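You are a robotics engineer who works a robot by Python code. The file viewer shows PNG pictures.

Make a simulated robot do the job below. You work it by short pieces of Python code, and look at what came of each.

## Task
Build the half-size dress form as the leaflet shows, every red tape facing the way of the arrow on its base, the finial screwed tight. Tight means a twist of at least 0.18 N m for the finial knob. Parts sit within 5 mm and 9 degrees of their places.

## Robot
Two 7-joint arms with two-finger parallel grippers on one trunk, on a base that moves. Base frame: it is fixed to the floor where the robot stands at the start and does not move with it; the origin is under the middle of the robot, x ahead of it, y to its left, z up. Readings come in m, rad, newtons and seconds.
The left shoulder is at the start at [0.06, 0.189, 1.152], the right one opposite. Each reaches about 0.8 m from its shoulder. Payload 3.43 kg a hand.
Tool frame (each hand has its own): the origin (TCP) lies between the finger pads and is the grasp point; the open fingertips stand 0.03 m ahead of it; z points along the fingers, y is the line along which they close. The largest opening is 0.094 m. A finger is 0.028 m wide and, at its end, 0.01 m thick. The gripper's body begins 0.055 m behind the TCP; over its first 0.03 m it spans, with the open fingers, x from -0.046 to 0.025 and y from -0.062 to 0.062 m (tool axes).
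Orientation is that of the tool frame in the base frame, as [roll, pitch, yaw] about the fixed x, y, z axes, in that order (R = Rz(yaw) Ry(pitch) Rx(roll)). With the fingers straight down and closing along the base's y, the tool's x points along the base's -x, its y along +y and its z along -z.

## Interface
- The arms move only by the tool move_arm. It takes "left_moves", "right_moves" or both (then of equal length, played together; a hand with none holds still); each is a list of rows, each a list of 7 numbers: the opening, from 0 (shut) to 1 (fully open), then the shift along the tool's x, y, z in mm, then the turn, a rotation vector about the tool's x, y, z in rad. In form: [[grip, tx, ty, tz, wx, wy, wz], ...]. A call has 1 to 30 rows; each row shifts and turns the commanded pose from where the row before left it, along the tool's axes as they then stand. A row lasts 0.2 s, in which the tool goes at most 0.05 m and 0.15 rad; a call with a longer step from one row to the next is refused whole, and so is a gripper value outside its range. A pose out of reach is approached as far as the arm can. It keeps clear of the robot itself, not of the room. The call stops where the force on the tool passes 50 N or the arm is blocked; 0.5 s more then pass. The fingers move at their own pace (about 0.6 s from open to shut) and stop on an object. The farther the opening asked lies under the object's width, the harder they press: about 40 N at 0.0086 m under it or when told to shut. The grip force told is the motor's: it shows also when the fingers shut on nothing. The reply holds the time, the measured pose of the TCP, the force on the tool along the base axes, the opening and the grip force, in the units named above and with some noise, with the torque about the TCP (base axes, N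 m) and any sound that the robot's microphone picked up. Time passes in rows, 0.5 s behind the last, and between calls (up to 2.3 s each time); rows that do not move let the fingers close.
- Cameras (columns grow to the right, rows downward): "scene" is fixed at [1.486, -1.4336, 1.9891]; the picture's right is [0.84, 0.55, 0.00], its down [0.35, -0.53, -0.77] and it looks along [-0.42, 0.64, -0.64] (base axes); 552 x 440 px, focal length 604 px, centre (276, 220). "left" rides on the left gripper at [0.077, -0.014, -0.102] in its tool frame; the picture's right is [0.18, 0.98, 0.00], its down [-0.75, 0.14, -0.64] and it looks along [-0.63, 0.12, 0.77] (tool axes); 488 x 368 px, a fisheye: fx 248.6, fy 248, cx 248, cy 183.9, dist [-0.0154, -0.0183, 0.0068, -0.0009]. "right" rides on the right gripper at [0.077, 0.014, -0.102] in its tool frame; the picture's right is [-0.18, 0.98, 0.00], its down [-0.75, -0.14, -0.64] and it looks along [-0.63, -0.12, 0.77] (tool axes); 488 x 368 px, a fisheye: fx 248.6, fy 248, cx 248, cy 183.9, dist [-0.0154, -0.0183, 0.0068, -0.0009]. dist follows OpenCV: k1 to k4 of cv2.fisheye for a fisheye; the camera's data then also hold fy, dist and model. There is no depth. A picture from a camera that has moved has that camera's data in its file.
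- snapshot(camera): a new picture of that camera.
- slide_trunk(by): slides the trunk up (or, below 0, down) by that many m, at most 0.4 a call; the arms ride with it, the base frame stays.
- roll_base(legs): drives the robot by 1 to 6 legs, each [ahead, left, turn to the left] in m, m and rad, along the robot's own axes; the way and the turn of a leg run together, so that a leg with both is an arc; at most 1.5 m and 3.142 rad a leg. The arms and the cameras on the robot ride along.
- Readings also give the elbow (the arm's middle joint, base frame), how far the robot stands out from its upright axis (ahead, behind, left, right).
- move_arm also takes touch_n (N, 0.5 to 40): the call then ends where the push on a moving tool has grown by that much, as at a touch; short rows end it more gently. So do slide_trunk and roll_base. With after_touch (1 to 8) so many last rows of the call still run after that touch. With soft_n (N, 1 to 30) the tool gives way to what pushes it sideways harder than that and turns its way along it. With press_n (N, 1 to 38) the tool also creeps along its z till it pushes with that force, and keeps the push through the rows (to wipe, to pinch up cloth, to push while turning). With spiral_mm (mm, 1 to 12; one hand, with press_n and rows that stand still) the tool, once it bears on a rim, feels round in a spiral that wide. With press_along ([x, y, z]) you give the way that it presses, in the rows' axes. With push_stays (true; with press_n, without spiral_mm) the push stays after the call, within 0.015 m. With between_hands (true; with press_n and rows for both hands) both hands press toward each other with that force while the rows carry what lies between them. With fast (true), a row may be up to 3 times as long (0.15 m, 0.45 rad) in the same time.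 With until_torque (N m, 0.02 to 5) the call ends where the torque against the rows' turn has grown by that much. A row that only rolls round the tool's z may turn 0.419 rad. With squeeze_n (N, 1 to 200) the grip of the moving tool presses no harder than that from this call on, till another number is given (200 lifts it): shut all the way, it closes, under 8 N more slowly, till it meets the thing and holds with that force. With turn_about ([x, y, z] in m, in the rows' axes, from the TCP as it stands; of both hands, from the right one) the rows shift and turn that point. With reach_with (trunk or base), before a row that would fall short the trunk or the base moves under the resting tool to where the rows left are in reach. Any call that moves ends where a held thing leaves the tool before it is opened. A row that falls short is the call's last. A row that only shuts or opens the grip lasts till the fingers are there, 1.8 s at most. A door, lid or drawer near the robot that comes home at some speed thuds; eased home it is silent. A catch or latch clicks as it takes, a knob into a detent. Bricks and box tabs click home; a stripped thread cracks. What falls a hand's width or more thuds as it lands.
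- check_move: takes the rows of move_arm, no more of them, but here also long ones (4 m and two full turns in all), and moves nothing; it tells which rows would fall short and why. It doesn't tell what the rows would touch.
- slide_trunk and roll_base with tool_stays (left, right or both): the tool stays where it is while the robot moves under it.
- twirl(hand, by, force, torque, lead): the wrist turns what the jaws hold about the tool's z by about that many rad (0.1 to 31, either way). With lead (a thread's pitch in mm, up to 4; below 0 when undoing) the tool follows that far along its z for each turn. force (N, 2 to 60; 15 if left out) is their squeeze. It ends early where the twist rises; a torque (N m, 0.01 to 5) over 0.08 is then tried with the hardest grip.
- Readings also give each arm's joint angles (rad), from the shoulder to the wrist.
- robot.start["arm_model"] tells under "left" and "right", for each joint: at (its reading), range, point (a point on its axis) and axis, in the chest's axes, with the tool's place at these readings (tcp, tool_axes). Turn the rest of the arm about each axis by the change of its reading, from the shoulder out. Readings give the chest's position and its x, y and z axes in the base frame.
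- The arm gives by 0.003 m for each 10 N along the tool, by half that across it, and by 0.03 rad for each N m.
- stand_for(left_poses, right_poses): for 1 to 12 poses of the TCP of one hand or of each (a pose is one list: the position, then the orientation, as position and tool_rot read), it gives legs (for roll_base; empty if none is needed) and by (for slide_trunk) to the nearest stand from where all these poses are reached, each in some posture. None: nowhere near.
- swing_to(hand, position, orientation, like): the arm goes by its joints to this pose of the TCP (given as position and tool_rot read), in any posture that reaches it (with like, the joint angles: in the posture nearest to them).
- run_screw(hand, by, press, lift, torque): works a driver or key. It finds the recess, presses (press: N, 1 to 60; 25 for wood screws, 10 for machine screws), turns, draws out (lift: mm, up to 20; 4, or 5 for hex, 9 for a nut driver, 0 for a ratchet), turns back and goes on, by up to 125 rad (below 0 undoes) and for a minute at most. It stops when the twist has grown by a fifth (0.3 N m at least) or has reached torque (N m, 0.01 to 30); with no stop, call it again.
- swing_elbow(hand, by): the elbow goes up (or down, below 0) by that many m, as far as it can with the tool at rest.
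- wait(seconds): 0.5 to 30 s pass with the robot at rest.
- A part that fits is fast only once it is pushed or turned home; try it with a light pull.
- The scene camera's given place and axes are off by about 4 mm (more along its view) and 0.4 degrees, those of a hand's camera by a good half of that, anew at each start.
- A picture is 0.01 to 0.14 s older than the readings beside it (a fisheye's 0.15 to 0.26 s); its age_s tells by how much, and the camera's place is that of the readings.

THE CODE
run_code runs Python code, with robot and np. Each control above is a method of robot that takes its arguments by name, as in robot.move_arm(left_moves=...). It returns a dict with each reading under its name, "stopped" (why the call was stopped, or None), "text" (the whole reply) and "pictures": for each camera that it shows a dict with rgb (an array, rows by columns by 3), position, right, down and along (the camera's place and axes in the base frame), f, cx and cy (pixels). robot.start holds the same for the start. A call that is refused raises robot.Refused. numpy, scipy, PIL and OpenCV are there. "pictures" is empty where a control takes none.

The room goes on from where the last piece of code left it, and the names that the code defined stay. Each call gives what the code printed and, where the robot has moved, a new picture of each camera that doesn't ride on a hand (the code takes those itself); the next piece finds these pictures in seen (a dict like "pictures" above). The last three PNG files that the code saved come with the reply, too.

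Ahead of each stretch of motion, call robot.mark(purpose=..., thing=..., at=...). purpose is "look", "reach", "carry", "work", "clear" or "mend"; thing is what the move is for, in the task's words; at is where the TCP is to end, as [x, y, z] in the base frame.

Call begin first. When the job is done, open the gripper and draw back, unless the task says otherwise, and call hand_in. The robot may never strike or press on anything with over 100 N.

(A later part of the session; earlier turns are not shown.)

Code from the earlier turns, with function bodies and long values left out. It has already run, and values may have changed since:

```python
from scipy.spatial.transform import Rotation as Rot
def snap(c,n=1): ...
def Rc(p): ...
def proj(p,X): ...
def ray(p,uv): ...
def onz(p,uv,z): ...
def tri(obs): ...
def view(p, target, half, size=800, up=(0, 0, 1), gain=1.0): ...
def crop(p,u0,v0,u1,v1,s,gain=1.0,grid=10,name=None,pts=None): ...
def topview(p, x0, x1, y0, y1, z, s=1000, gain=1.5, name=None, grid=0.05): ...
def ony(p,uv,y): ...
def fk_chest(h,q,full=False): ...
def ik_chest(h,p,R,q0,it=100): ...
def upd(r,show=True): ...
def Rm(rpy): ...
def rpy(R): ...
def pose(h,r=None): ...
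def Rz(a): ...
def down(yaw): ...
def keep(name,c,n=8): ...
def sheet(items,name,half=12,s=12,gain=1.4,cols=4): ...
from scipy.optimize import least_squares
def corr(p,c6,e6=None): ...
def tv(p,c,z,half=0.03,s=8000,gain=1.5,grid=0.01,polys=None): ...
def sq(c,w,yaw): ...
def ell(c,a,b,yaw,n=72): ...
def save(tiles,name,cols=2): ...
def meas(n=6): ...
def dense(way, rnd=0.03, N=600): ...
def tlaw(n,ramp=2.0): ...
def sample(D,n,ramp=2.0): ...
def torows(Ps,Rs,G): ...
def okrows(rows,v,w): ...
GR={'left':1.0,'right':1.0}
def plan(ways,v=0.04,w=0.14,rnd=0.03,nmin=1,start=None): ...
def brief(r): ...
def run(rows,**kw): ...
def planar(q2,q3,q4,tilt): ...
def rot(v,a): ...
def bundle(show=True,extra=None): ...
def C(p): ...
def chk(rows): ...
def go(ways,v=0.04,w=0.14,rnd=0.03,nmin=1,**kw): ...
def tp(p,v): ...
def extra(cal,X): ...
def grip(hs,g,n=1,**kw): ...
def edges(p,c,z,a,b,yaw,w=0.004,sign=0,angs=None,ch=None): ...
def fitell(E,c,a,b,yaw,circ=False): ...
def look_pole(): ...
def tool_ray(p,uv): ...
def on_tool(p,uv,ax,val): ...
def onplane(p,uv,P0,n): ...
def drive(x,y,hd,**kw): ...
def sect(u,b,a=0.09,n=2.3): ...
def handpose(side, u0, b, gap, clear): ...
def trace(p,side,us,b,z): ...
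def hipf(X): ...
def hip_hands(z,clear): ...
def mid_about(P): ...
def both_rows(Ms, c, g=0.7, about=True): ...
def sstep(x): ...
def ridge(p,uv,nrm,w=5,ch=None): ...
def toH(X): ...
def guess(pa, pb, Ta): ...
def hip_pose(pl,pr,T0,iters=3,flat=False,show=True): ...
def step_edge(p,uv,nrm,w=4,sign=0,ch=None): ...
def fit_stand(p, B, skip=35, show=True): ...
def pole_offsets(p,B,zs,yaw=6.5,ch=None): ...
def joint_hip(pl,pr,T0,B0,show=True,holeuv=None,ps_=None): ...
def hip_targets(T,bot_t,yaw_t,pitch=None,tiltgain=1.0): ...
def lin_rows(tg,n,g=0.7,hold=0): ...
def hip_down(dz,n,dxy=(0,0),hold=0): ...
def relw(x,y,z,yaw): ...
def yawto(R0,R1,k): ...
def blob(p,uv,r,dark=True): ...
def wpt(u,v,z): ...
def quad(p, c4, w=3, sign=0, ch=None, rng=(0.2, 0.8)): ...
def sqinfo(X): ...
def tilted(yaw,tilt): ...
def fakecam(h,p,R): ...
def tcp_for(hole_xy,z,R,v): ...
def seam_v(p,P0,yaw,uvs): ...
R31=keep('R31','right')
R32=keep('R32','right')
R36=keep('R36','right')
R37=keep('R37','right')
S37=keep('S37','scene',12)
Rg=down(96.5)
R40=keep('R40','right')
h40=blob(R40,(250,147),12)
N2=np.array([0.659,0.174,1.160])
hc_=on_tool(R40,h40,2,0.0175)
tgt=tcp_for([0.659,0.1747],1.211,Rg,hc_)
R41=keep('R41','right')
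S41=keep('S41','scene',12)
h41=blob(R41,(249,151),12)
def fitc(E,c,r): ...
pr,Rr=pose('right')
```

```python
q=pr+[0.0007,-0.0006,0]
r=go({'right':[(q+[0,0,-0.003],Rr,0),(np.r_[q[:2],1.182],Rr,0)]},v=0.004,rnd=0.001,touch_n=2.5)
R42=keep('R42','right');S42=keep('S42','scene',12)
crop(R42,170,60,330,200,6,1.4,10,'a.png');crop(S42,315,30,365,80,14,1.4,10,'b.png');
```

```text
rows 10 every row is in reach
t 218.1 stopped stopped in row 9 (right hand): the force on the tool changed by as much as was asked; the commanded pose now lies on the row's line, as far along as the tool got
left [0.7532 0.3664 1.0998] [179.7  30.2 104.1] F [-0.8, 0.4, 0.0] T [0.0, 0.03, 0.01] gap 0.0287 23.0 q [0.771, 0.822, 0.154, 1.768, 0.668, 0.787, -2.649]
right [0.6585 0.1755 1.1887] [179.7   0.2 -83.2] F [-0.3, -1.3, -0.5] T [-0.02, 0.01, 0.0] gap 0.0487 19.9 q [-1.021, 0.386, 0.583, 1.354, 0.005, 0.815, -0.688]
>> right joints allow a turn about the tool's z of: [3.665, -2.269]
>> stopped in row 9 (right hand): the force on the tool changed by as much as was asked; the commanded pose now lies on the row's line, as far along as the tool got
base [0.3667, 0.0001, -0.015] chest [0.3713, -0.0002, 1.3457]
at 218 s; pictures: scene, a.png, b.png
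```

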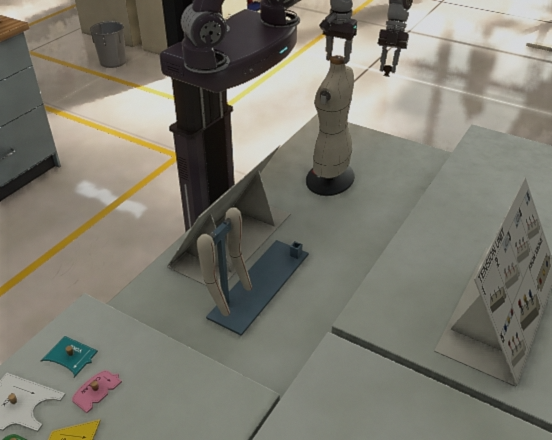

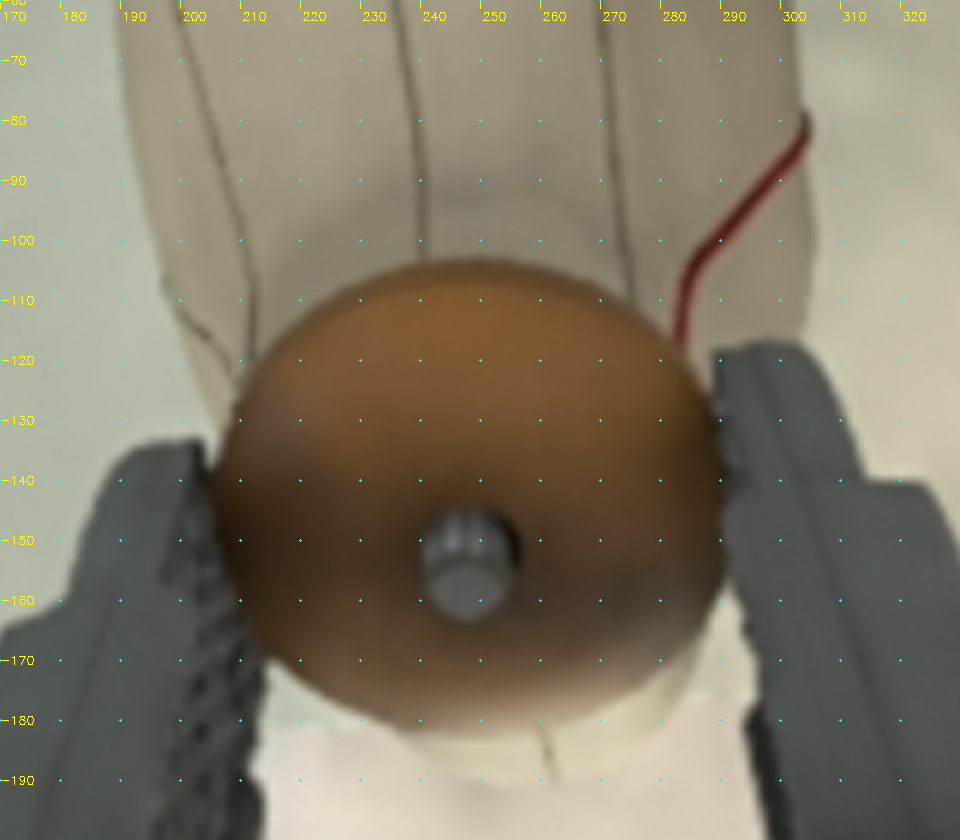

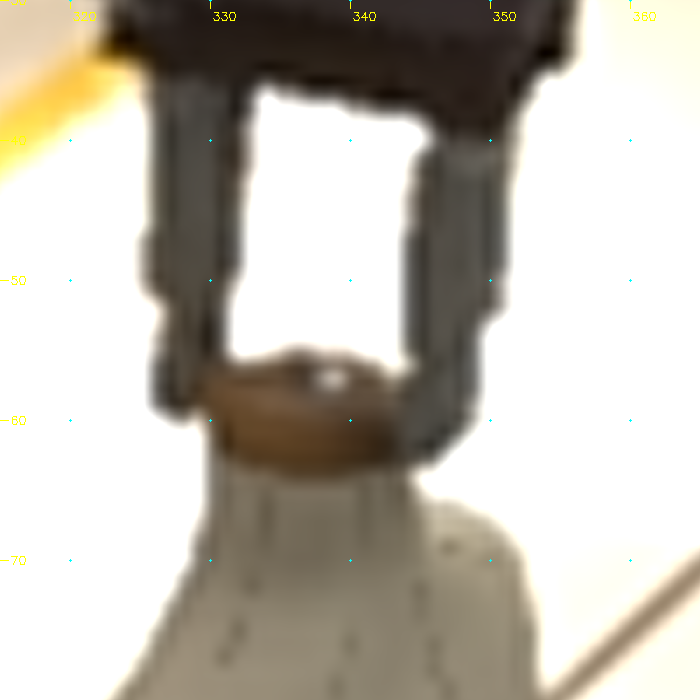

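```python
robot.mark(purpose='clear',thing='neck cap',at=[0.675,0.045,1.15])
r=grip('right',0.8)
R43=keep('R43','right');crop(R43,150,40,350,220,5,1.4,10,'a.png')
NK=np.array([0.6587,0.174,1.1605]);FY=6.5
def fpt(v,u,z): return np.r_[NK[:2]+Rz(FY)[:2,:2]@[v,u],z]
Rs_=tilted(FY+90,45);print(Rs_)
gs=fpt(0,-0.084,1.106);pre=gs-Rs_[:,2]*0.055
pr,Rr=pose('right');pl,Rl=pose('left')
ways={'right':[(pr+[0,0,0.035],Rr,0.8),(fpt(0,-0.09,1.225),yawto(Rr,Rs_,0.5),0.9),(pre,Rs_,1.0)],
      'left':[(np.array([0.735,0.35,1.20]),yawto(Rl,down(0),0.35),0),(np.array([0.68,0.25,1.255]),yawto(Rl,down(0),0.8),0),(np.r_[NK[:2],1.25],down(0),0),(np.r_[NK[:2],1.228],down(0),0)]}
rows=plan(ways,v=0.04,w=0.14,rnd=0.025)
def trace_rows(h,rw):
    p,R=pose(h);o=[(p,R)]
    for x in rw: p=p+R@np.array(x[1:4])/1000;R=R@Rot.from_rotvec(x[4:]).as_matrix();o.append((p,R))
    return o
SPH=[((0,0,0.01),0.03),((0,0.04,0.01),0.025),((0,-0.04,0.01),0.025),((-0.01,0.03,-0.075),0.045),((-0.01,-0.03,-0.075),0.045),((0,0,-0.14),0.05),((0,0,-0.205),0.055),((0.08,0,-0.105),0.03)]
def handgap(a,b): return min(np.linalg.norm(a[0]+a[1]@np.array(u)-b[0]-b[1]@np.array(v))-ru-rv for u,ru in SPH for v,rv in SPH)
print(np.round([handgap(a,b) for a,b in zip(trace_rows('left',rows['left_moves']),trace_rows('right',rows['right_moves']))],3))
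chk(rows)
```

```text
t 218.8 stopped None
left [0.7531 0.3663 1.0999] [179.7  30.2 104.1] F [-0.1, 0.3, -0.6] T [0.0, 0.02, 0.0] gap 0.0287 22.8 q [0.771, 0.82, 0.154, 1.768, 0.668, 0.787, -2.649]
right [0.6589 0.1755 1.1891] [179.7   0.2 -83.2] F [-0.7, -0.4, -0.6] T [0.03, 0.02, 0.0] gap 0.0745 0.1 q [-1.019, 0.387, 0.581, 1.353, 0.005, 0.819, -0.688]
>> right joints allow a turn about the tool's z of: [3.665, -2.269]
base [0.3667, 0.0001, -0.015] chest [0.3711, -0.0003, 1.3458]
[[ 0.08   -0.9936 -0.08  ]
 [-0.7026 -0.1132  0.7026]
 [-0.7071  0.     -0.7071]]
[0.131 0.127 0.118 0.116 0.122 0.125 0.122 0.117 0.106 0.097 0.083 0.068 0.059 0.056]
rows 13 every row is in reach
at 219 s; pictures: scene, a.png
```

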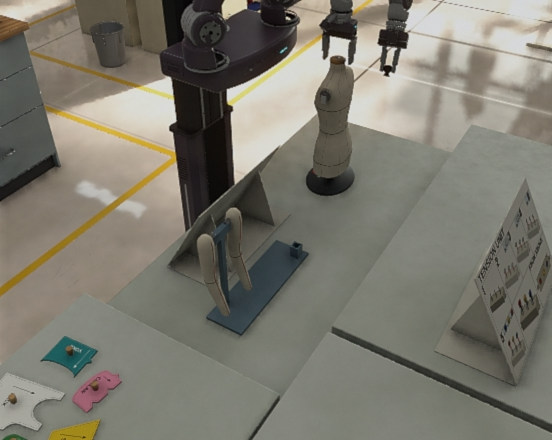

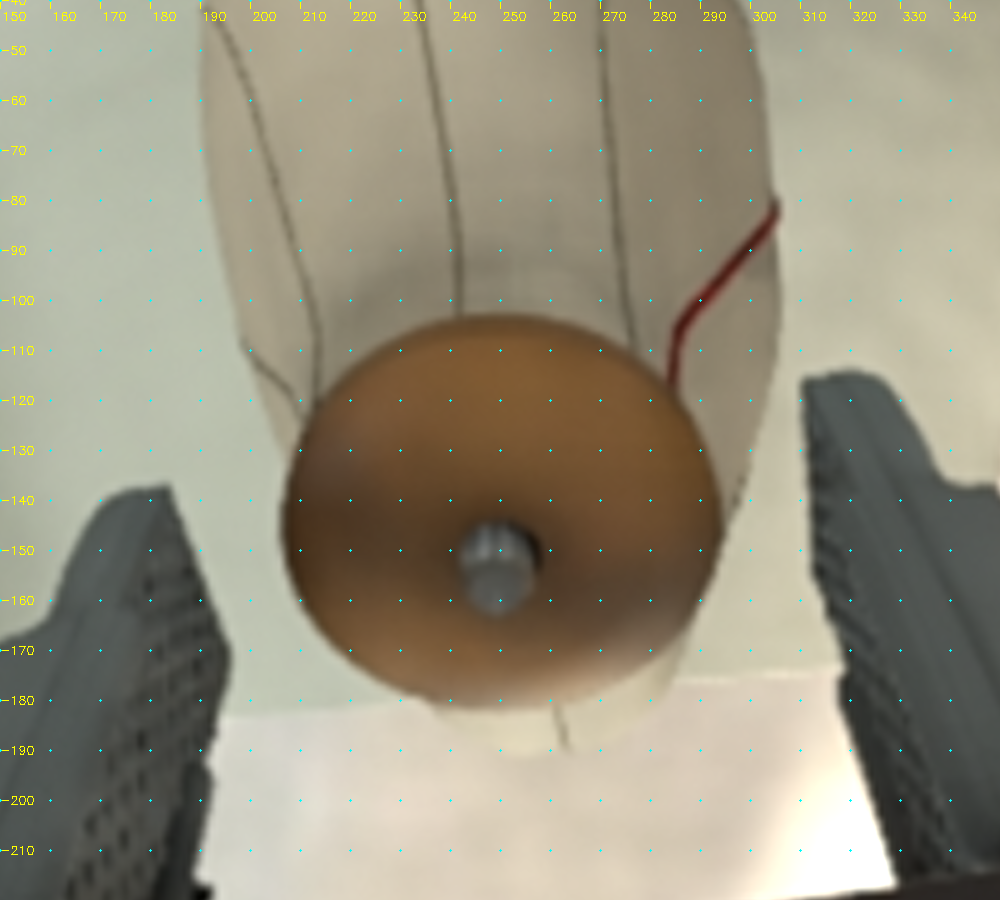

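```python
robot.mark(purpose='carry',thing='finial',at=[0.659,0.174,1.217])
r=run(rows)
L44=keep('L44','left');R44=keep('R44','right');S44=keep('S44','scene',12)
crop(L44,170,40,330,200,6,1.4,10,'a.png');crop(R44,100,0,400,260,3.5,1.4,20,'b.png');crop(S44,295,0,375,110,9,1.4,10,'c.png');
```

```text
t 222.3 stopped None
left [0.6595 0.1722 1.2274] [179.9   0.  180. ] F [-0.1, 0.3, -0.3] T [-0.02, 0.0, 0.02] gap 0.0287 22.7 q [-0.052, 0.068, 0.072, 2.503, -0.007, 0.501, 0.072]
right [0.6722 0.0511 1.1445] [-179.9   44.6  -83.5] F [-0.4, -0.1, -0.3] T [0.01, 0.0, 0.0] gap 0.0922 0.0 q [-0.379, -0.08, 1.255, 1.593, 1.433, 0.756, -2.606]
>> left joints allow a turn about the tool's z of: [2.967, -2.967]
>> right joints allow a turn about the tool's z of: [6.109, -0.524]
base [0.3667, 0.0001, -0.016] chest [0.3703, -0.0015, 1.3425]
at 222 s; pictures: scene, a.png, b.png, c.png
```

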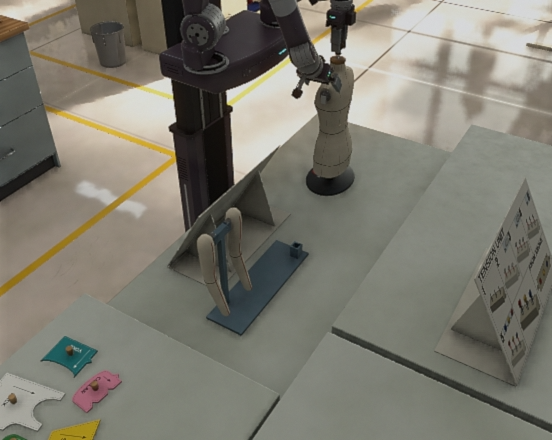

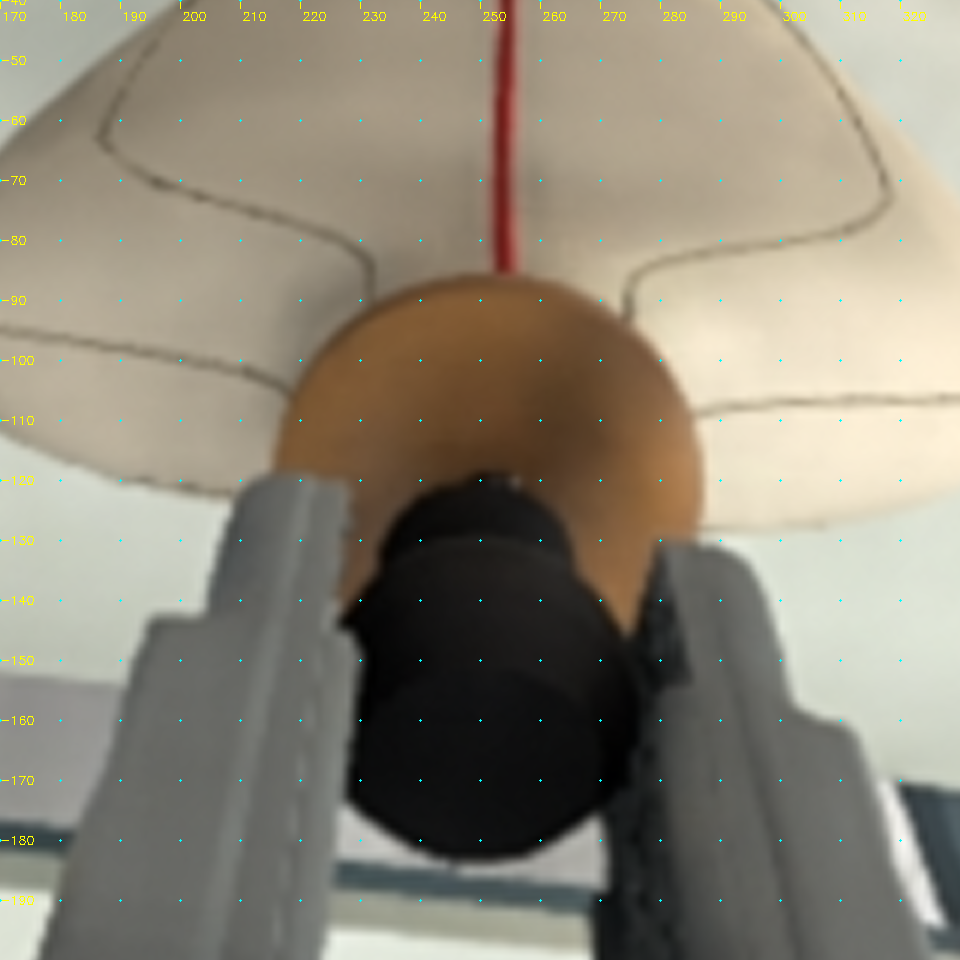

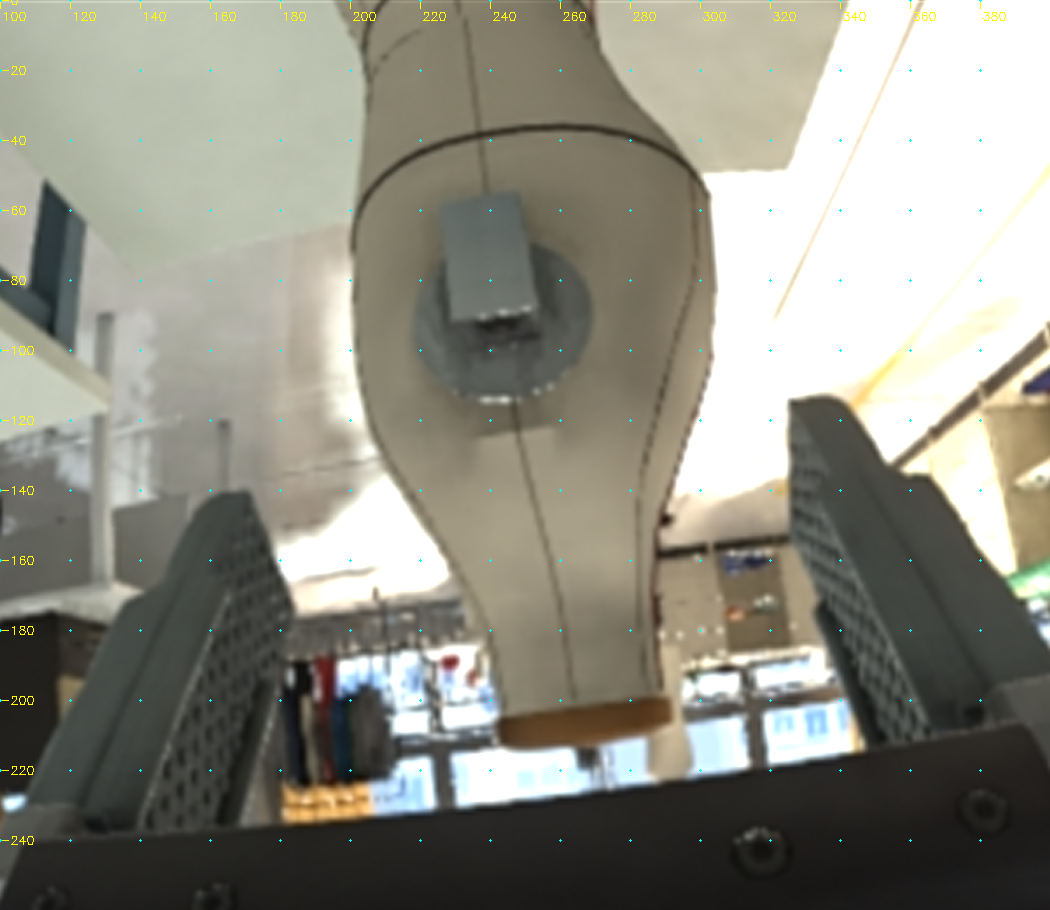

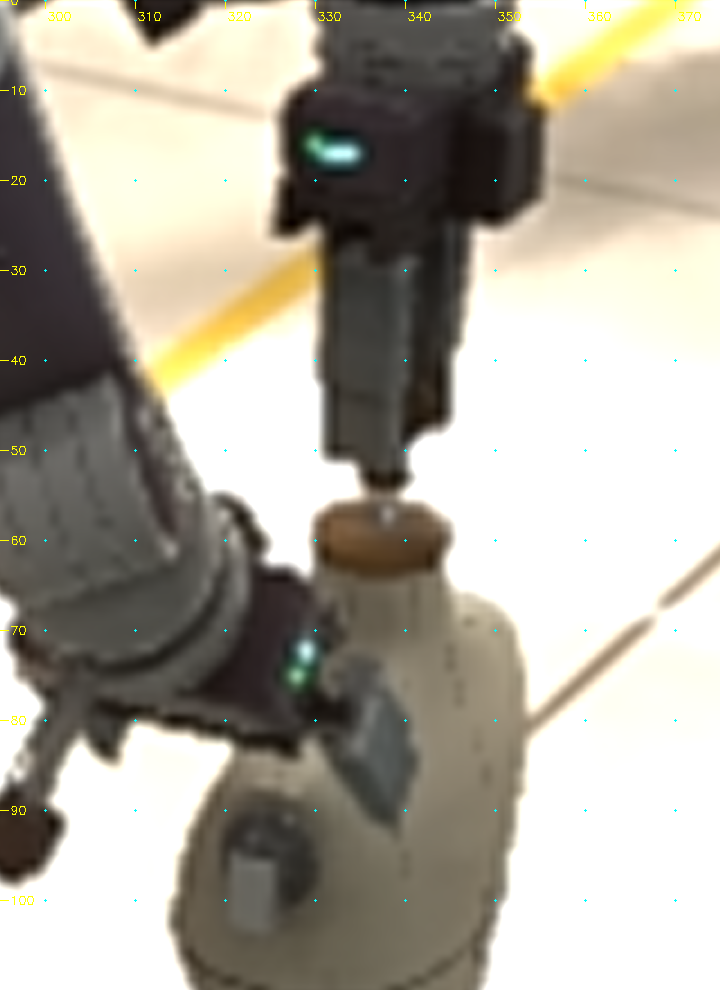

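```python
def formf(X): return np.r_[Rz(-FY)[:2,:2]@(X[:2]-NK[:2]),X[2]]
for u in(-0.02,-0.045):
    print(u,[formf(onplane(R44,uv,fpt(0,u,1),Rz(FY)[:,1])).round(4)[[0,2]].tolist() for uv in[(201,70),(201.5,100),(207,125),(218,145),(303.5,70),(303,100),(297,125),(291,145)]])
print('seam',[formf(onplane(R44,uv,fpt(0,-0.088,1),Rz(FY)[:,1])).round(4) for uv in[(247.5,116),(238,50)]])
print('stud',formf(onplane(R44,(267.5,216),fpt(0,0,1),Rz(FY)[:,1])))
for z in(1.1615,1.1645):
    E=edges(L44,NK,z,.026,.026,0,0.003,1,ch=(-0.3,0,1),angs=range(100,262,4));print(z,fitc(E,NK,.026),fitell(E,NK,.026,.026,0,True)[0][:3])
pl,Rl=pose('left')
FB=on_tool(L44,(249.3,120.5),2,0.0392)-[0.0107,-0.002,0];print('foot',FB,pl+Rl@FB, on_tool(L44,(233.5,134),2,0.0385),on_tool(L44,(265,134),2,0.0385))
print('hole edge',onz(C(L44),(251.5,118.5),1.170))
```

```text
-0.02 [[0.0502, 1.007], [0.0518, 1.0456], [0.048, 1.0752], [0.0387, 1.0983], [-0.0593, 1.0296], [-0.0514, 1.0648], [-0.0405, 1.0904], [-0.0314, 1.1095]]
-0.045 [[0.0432, 1.0241], [0.0446, 1.0584], [0.0412, 1.0849], [0.0329, 1.1055], [-0.0544, 1.0442], [-0.0474, 1.0756], [-0.0377, 1.0984], [-0.0296, 1.1154]]
seam [array([-0.    , -0.088 ,  1.1003]), array([ 0.0001, -0.088 ,  1.0413])]
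stud [ 0.0011 -0.      1.1736]
1.1615 (array([0.6595, 0.1728]), np.float64(0.11728929916317646)) [0.6597 0.1728 0.0261]
1.1645 (array([0.6588, 0.1726]), np.float64(0.16553144519173765)) [0.6584 0.1725 0.0257]
foot [-0.0003 -0.0011  0.0392] [0.6598 0.1712 1.1882] [-0.0006 -0.0114  0.0385] [0.0032 0.0085 0.0385]
hole edge [0.6556 0.1721 1.17  ]
at 222 s; pictures: none, as the robot has not moved
```

```python
gs=fpt(0,-0.075,1.10)
robot.mark(purpose='reach',thing='chest',at=gs.round(3).tolist())
r=go({'right':[(gs,Rs_,1.0)]},v=0.02)
r=grip('right',0.0,1,squeeze_n=12)
L45=keep('L45','left');R45=keep('R45','right');S45=keep('S45','scene',12)
crop(L45,170,40,330,200,6,1.4,10,'a.png');crop(R45,100,0,400,260,3.5,1.4,20,'b.png');crop(S45,295,0,375,110,9,1.4,10,'c.png');
for z in(1.1615,1.1645):
    E=edges(L45,NK,z,.026,.026,0,0.004,1,ch=(-0.3,0,1),angs=range(100,262,4));print(z,fitc(E,NK,.026),fitell(E,NK,.026,.026,0,True)[0][:3])
```

```text
rows 6 every row is in reach
t 223.8 stopped None
left [0.6597 0.1723 1.2276] [180.   0. 180.] F [-0.5, 0.2, -0.2] T [-0.01, 0.04, 0.0] gap 0.0287 23.0 q [-0.052, 0.068, 0.07, 2.501, -0.005, 0.503, 0.07]
right [0.6683 0.0979 1.1009] [-179.8   45.1  -83.3] F [-0.3, 0.9, 0.2] T [-0.02, 0.01, 0.01] gap 0.0922 0.0 q [-0.532, 0.072, 1.353, 1.384, 1.627, 0.71, -2.669]
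>> right joints allow a turn about the tool's z of: [6.109, -0.524]
base [0.3667, 0.0001, -0.015] chest [0.3703, -0.0012, 1.3425]
t 225.4 stopped None
left [0.6595 0.172  1.2276] [180.   0. 180.] F [0.6, -0.7, 0.0] T [-0.05, -0.02, 0.0] gap 0.0287 23.3 q [-0.052, 0.068, 0.072, 2.501, -0.005, 0.501, 0.07]
right [0.6671 0.0996 1.1011] [180.   45.2 -83.6] F [-0.8, -0.9, 2.9] T [0.06, 0.04, 0.02] gap 0.0766 9.4 q [-0.534, 0.073, 1.349, 1.386, 1.623, 0.71, -2.662]
>> right joints allow a turn about the tool's z of: [6.109, -0.524]
base [0.3667, 0.0001, -0.015] chest [0.3701, -0.0015, 1.3425]
1.1615 (array([0.6584, 0.1745]), np.float64(0.08469894988336751)) [0.6588 0.1746 0.0264]
1.1645 (array([0.6576, 0.1744]), np.float64(0.1042631612900094)) [0.6575 0.1744 0.0259]
at 225 s; pictures: scene, a.png, b.png, c.png
```

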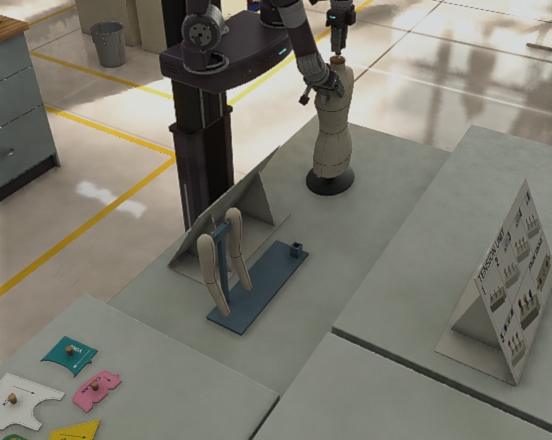

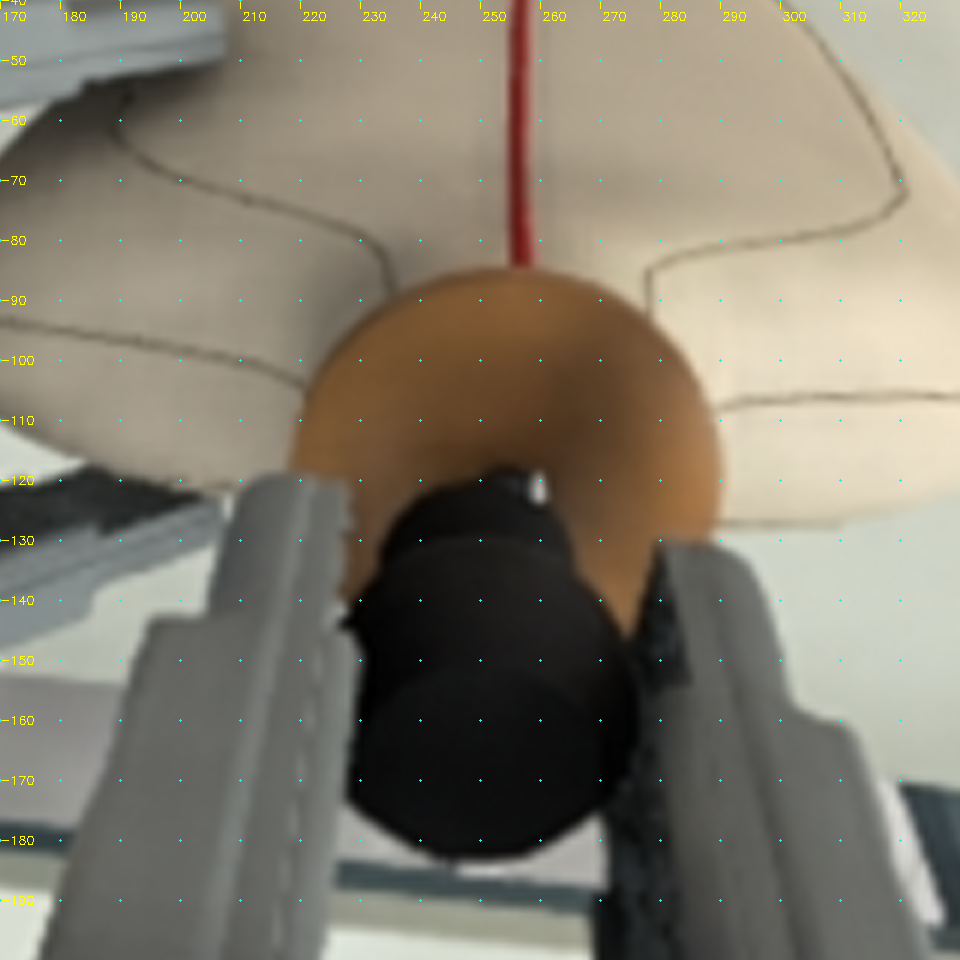

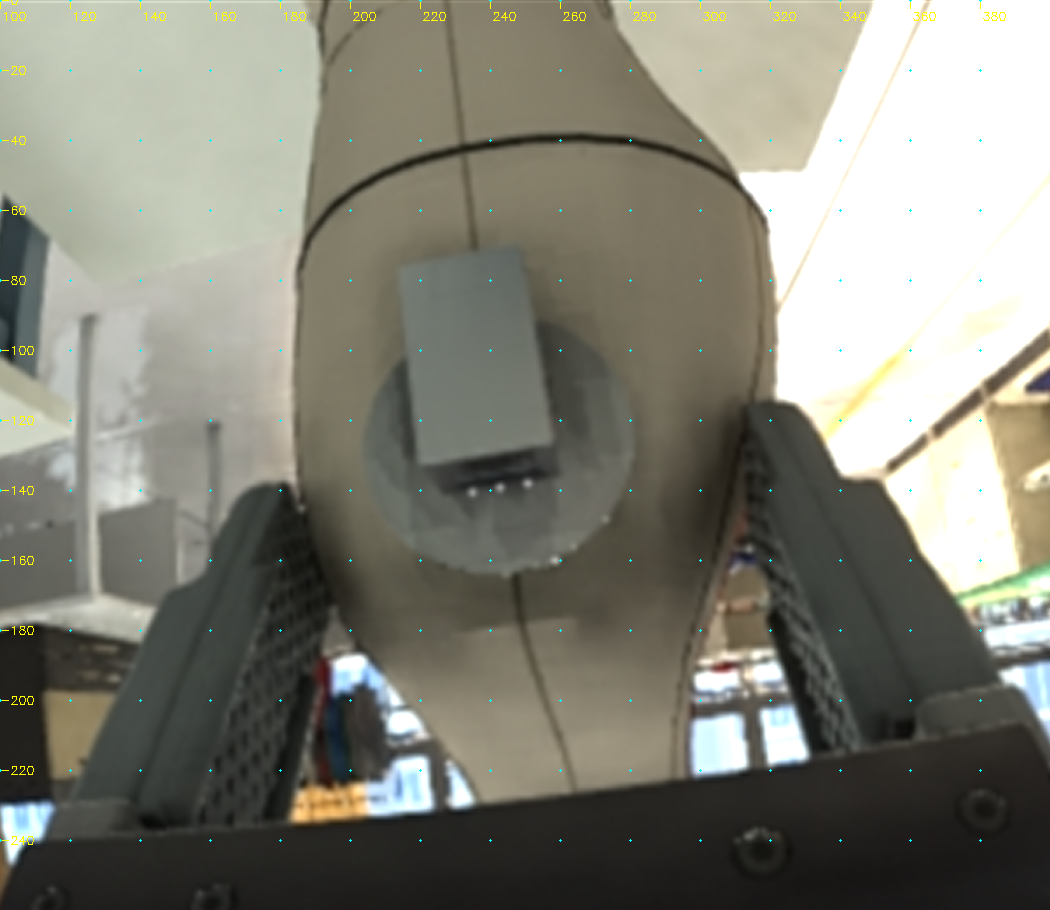

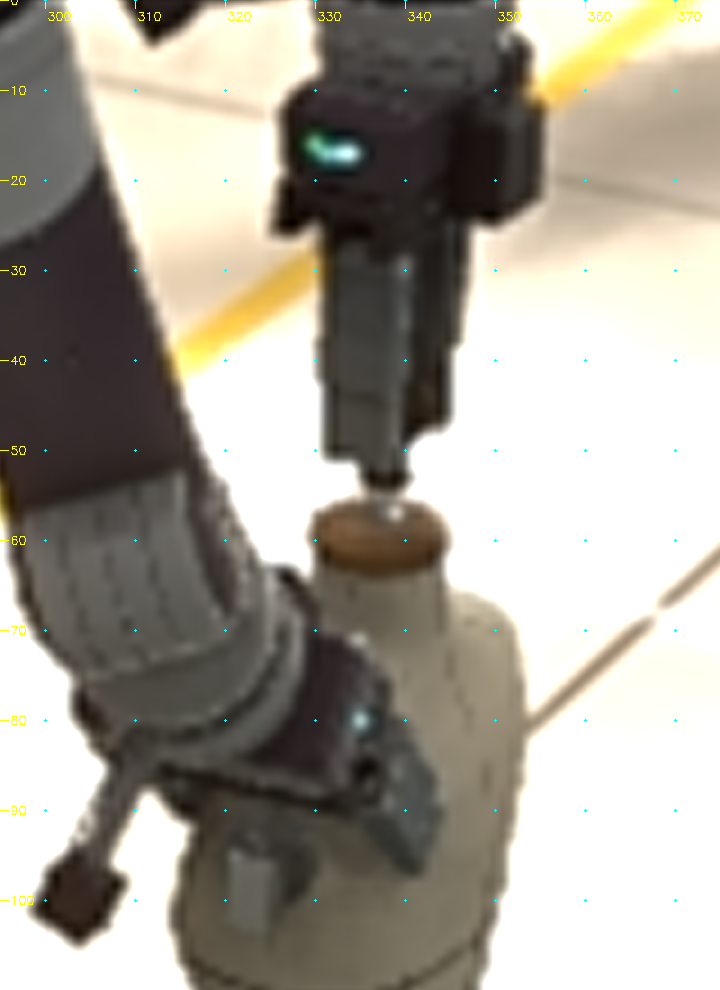

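```python
robot.mark(purpose='carry',thing='finial',at=[0.6585,0.1755,1.214])
pl,Rl=pose('left');q=pl+[-0.0009,0.0033,0]
r=go({'left':[(q+[0,0,-0.004],Rl,0),(np.r_[q[:2],1.207],Rl,0)]},v=0.003,rnd=0.001,touch_n=3)
L46=keep('L46','left');S46=keep('S46','scene',12)
crop(L46,190,70,310,190,8,1.6,10,'a.png');crop(S46,315,30,365,80,14,1.4,10,'b.png');
E=edges(L46,NK,1.1615,.026,.026,0,0.004,1,ch=(-0.3,0,1),angs=range(110,250,4));print(fitc(E,NK,.026));pl,Rl=pose('left');print(pl+Rl@FB)
```

```text
rows 10 every row is in reach
t 227.3 stopped stopped in row 7 (left hand): the force on the tool changed by as much as was asked; the commanded pose now lies on the row's line, as far along as the tool got
left [0.6582 0.1746 1.2178] [180.    0.  179.9] F [-1.9, 0.2, -0.5] T [0.01, 0.0, 0.0] gap 0.0287 22.8 q [-0.038, 0.079, 0.091, 2.506, -0.007, 0.469, 0.056]
right [0.6675 0.0996 1.1011] [179.9  45.1 -83.7] F [0.9, 0.2, 1.0] T [0.01, 0.02, -0.07] gap 0.0766 9.3 q [-0.534, 0.065, 1.342, 1.396, 1.616, 0.71, -2.653]
>> left joints allow a turn about the tool's z of: [2.967, -2.967]
>> stopped in row 7 (left hand): the force on the tool changed by as much as was asked; the commanded pose now lies on the row's line, as far along as the tool got
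base [0.3667, 0.0001, -0.015] chest [0.3704, -0.002, 1.3396]
(array([0.6588, 0.1734]), np.float64(0.06229051006775496))
[0.6585 0.1735 1.1786]
at 227 s; pictures: scene, a.png, b.png
```

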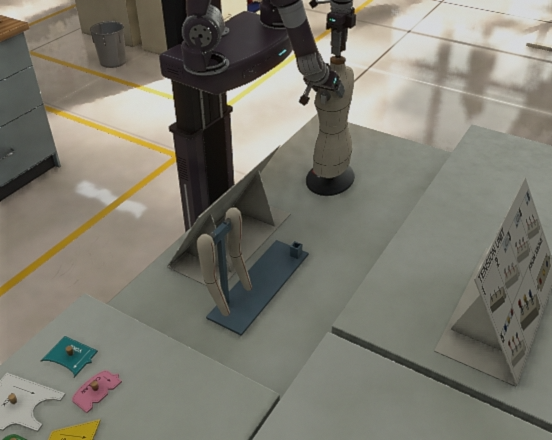

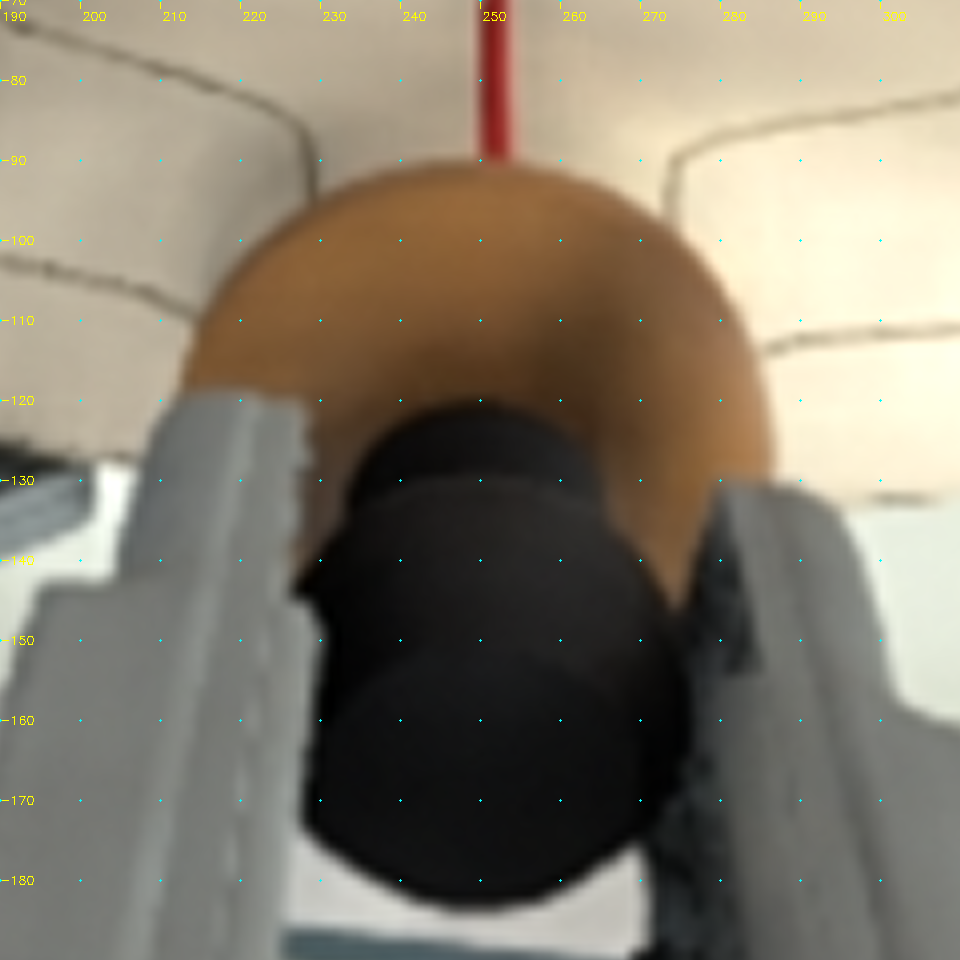

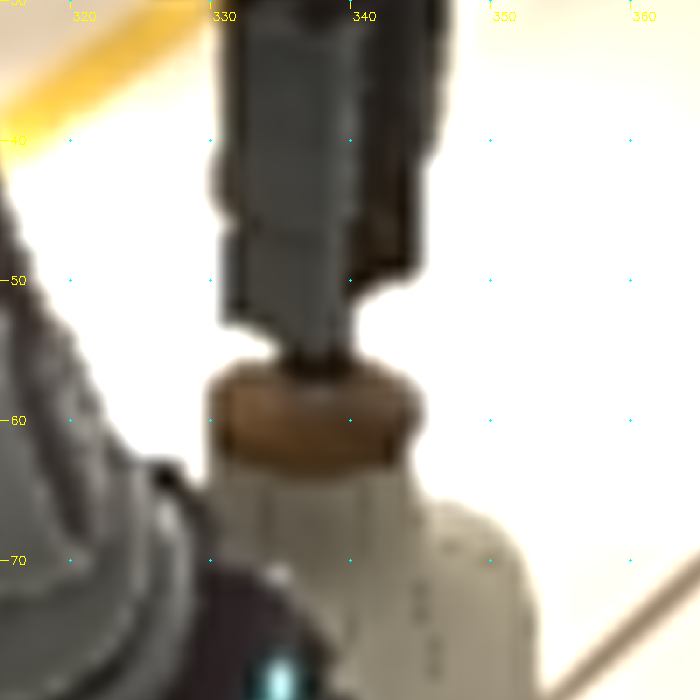

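```python
robot.mark(purpose='work',thing='finial',at=[0.6585,0.175,1.21])
rows={'left_moves':[[0,0,0,0,0,0,0]]*2+[[0,0,0,0,0,0,a] for a in(0.15,0.3,0.35,0.35,0.35,0.35,0.35,0.35,0.2)]}
if chk(rows): r=run(rows,press_n=5,until_torque=0.25)
L47=keep('L47','left');S47=keep('S47','scene',12)
crop(L47,190,70,310,190,8,1.6,10,'a.png');crop(S47,315,30,365,80,14,1.4,10,'b.png');
```

```text
rows 11 every row is in reach
t 230.0 stopped None
left [0.6589 0.1746 1.2181] [-180.    -0.2   22.8] F [0.5, -1.0, 4.3] T [-0.16, -0.08, -0.01] gap 0.0287 23.3 q [-0.037, 0.052, 0.14, 2.48, -0.005, 0.466, -2.69]
right [0.667  0.0994 1.1012] [180.   45.1 -83.5] F [-0.2, 0.3, -0.2] T [-0.04, 0.06, -0.01] gap 0.0767 8.6 q [-0.534, 0.065, 1.342, 1.396, 1.613, 0.709, -2.651]
>> left joints allow a turn about the tool's z of: [0.349, -5.585]
base [0.3667, 0.0001, -0.015] chest [0.37, -0.0023, 1.3397]
at 230 s; pictures: scene, a.png, b.png
```

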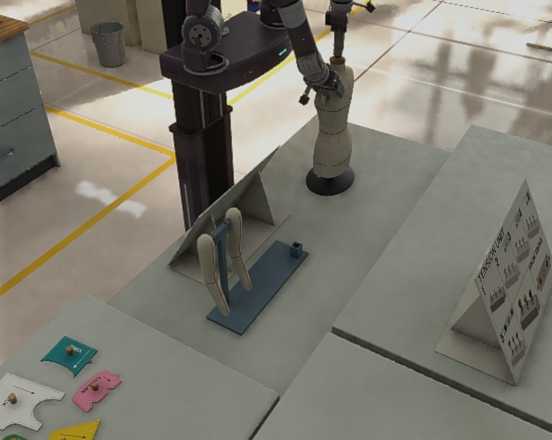

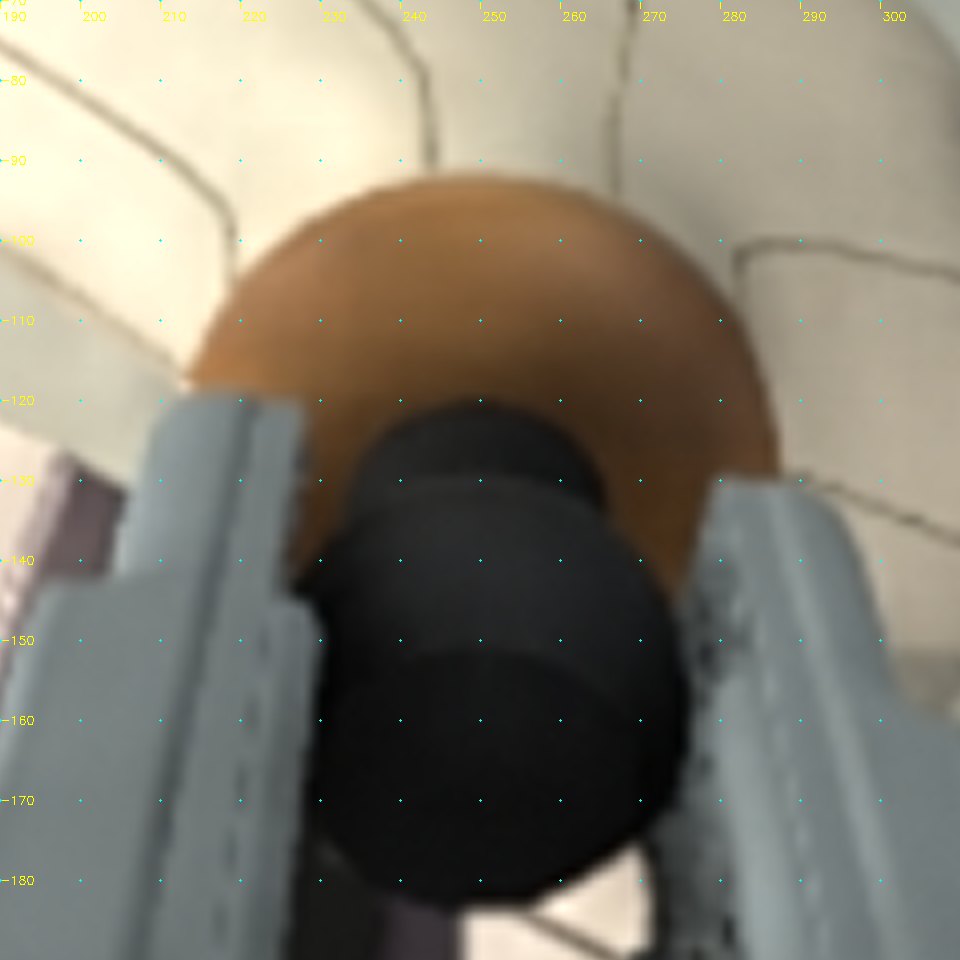

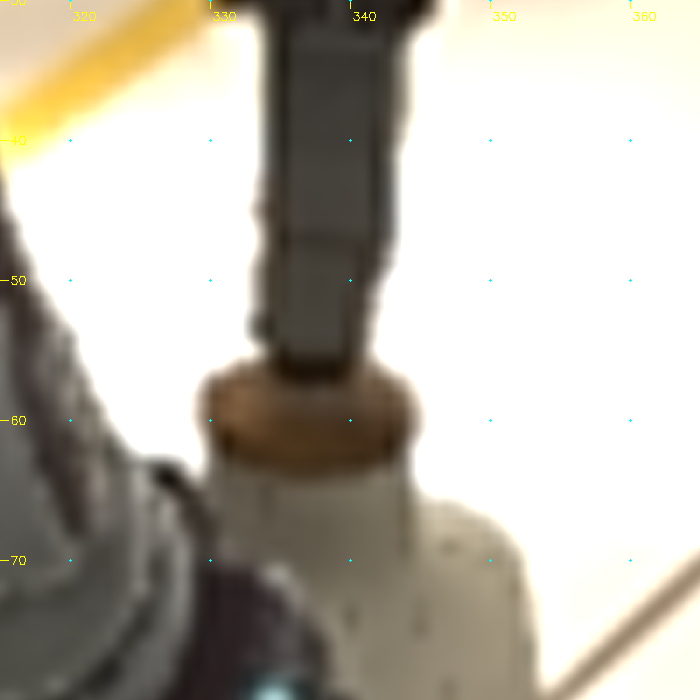

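```python
r=run({'left_moves':[[0,0,0,-1,0,0,0]]*3+[[0,0,0,0,0,0,0]]*3},touch_n=12)
print(r.get('left_mean force'),r.get('right_mean force'))
L48=keep('L48','left');crop(L48,190,70,310,190,8,1.6,10,'a.png');
```

```text
t 231.3 stopped None
left [0.659  0.175  1.2183] [180.   -0.3  22.8] F [0.8, 0.2, -4.1] T [0.01, -0.09, -0.01] gap 0.0287 23.4 q [-0.035, 0.04, 0.138, 2.48, -0.003, 0.478, -2.691]
right [0.6676 0.0998 1.1014] [180.   45.1 -83.4] F [-0.8, 0.1, 1.0] T [0.03, -0.02, 0.07] gap 0.0766 8.6 q [-0.532, 0.058, 1.335, 1.403, 1.607, 0.712, -2.646]
>> left joints allow a turn about the tool's z of: [0.175, -5.585]
base [0.3667, 0.0001, -0.015] chest [0.3706, -0.0017, 1.3368]
[1.36, -0.73, -3.36] [-1.3, 0.72, 0.63]
at 231 s; pictures: scene, a.png
```

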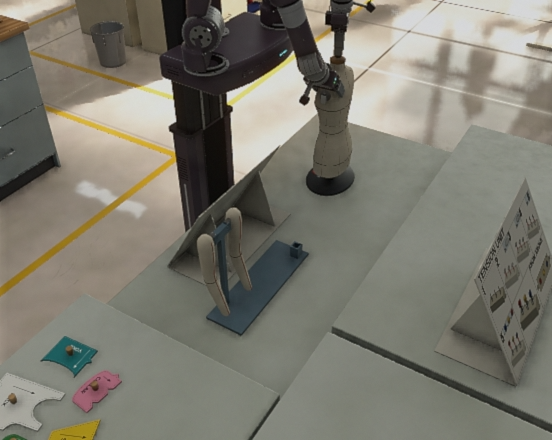

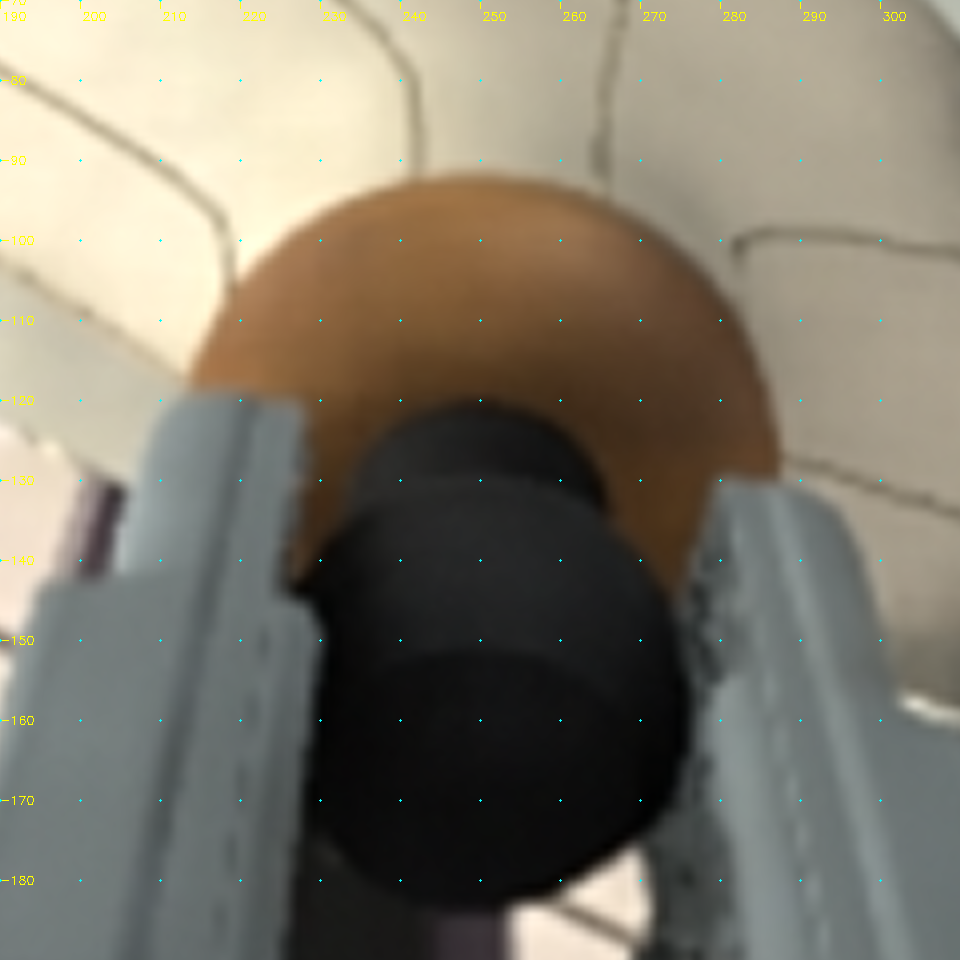

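```python
r=run({'left_moves':[[0,0,0,1.2,0,0,0]]})
r=upd(robot.twirl(hand='left',by=13,force=15,torque=0.27,lead=1.25),False);brief(r);GR['left']=r['left_finger_gap']/0.094
L49=keep('L49','left');S49=keep('S49','scene',12)
crop(L49,190,70,310,190,8,1.6,10,'a.png');crop(S49,315,30,365,80,14,1.4,10,'b.png');
```

```text
t 231.8 stopped None
left [0.6587 0.1745 1.2181] [-180.    -0.3   22.8] F [2.1, 0.2, -1.9] T [0.03, -0.07, 0.01] gap 0.0287 23.3 q [-0.038, 0.042, 0.138, 2.48, -0.005, 0.478, -2.686]
right [0.6672 0.0994 1.1012] [179.9  45.1 -83.5] F [-2.1, -0.2, 0.9] T [0.03, 0.07, 0.06] gap 0.0766 8.8 q [-0.532, 0.058, 1.335, 1.403, 1.606, 0.712, -2.646]
>> left joints allow a turn about the tool's z of: [0.175, -5.585]
base [0.3667, 0.0001, -0.015] chest [0.3704, -0.0018, 1.3369]
t 290.4 stopped None
left [0.6599 0.1748 1.2149] [179.4  -0.4 177.4] F [-0.2, -0.5, -0.4] T [0.0, 0.0, -0.02] gap 0.045 0.0 q [-0.044, -0.113, 0.407, 2.316, -0.016, 0.539, 0.026]
right [0.6674 0.0995 1.1013] [179.7  45.1 -83.7] F [-0.6, -0.6, 0.9] T [0.01, 0.08, 0.02] gap 0.0761 8.1 q [-0.532, 0.059, 1.335, 1.403, 1.607, 0.71, -2.642]
>> fingers rolled: 13.003
>> strokes: 6
base [0.3667, 0.0001, -0.015] chest [0.3703, -0.0019, 1.3368]
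at 290 s; pictures: scene, a.png, b.png
```

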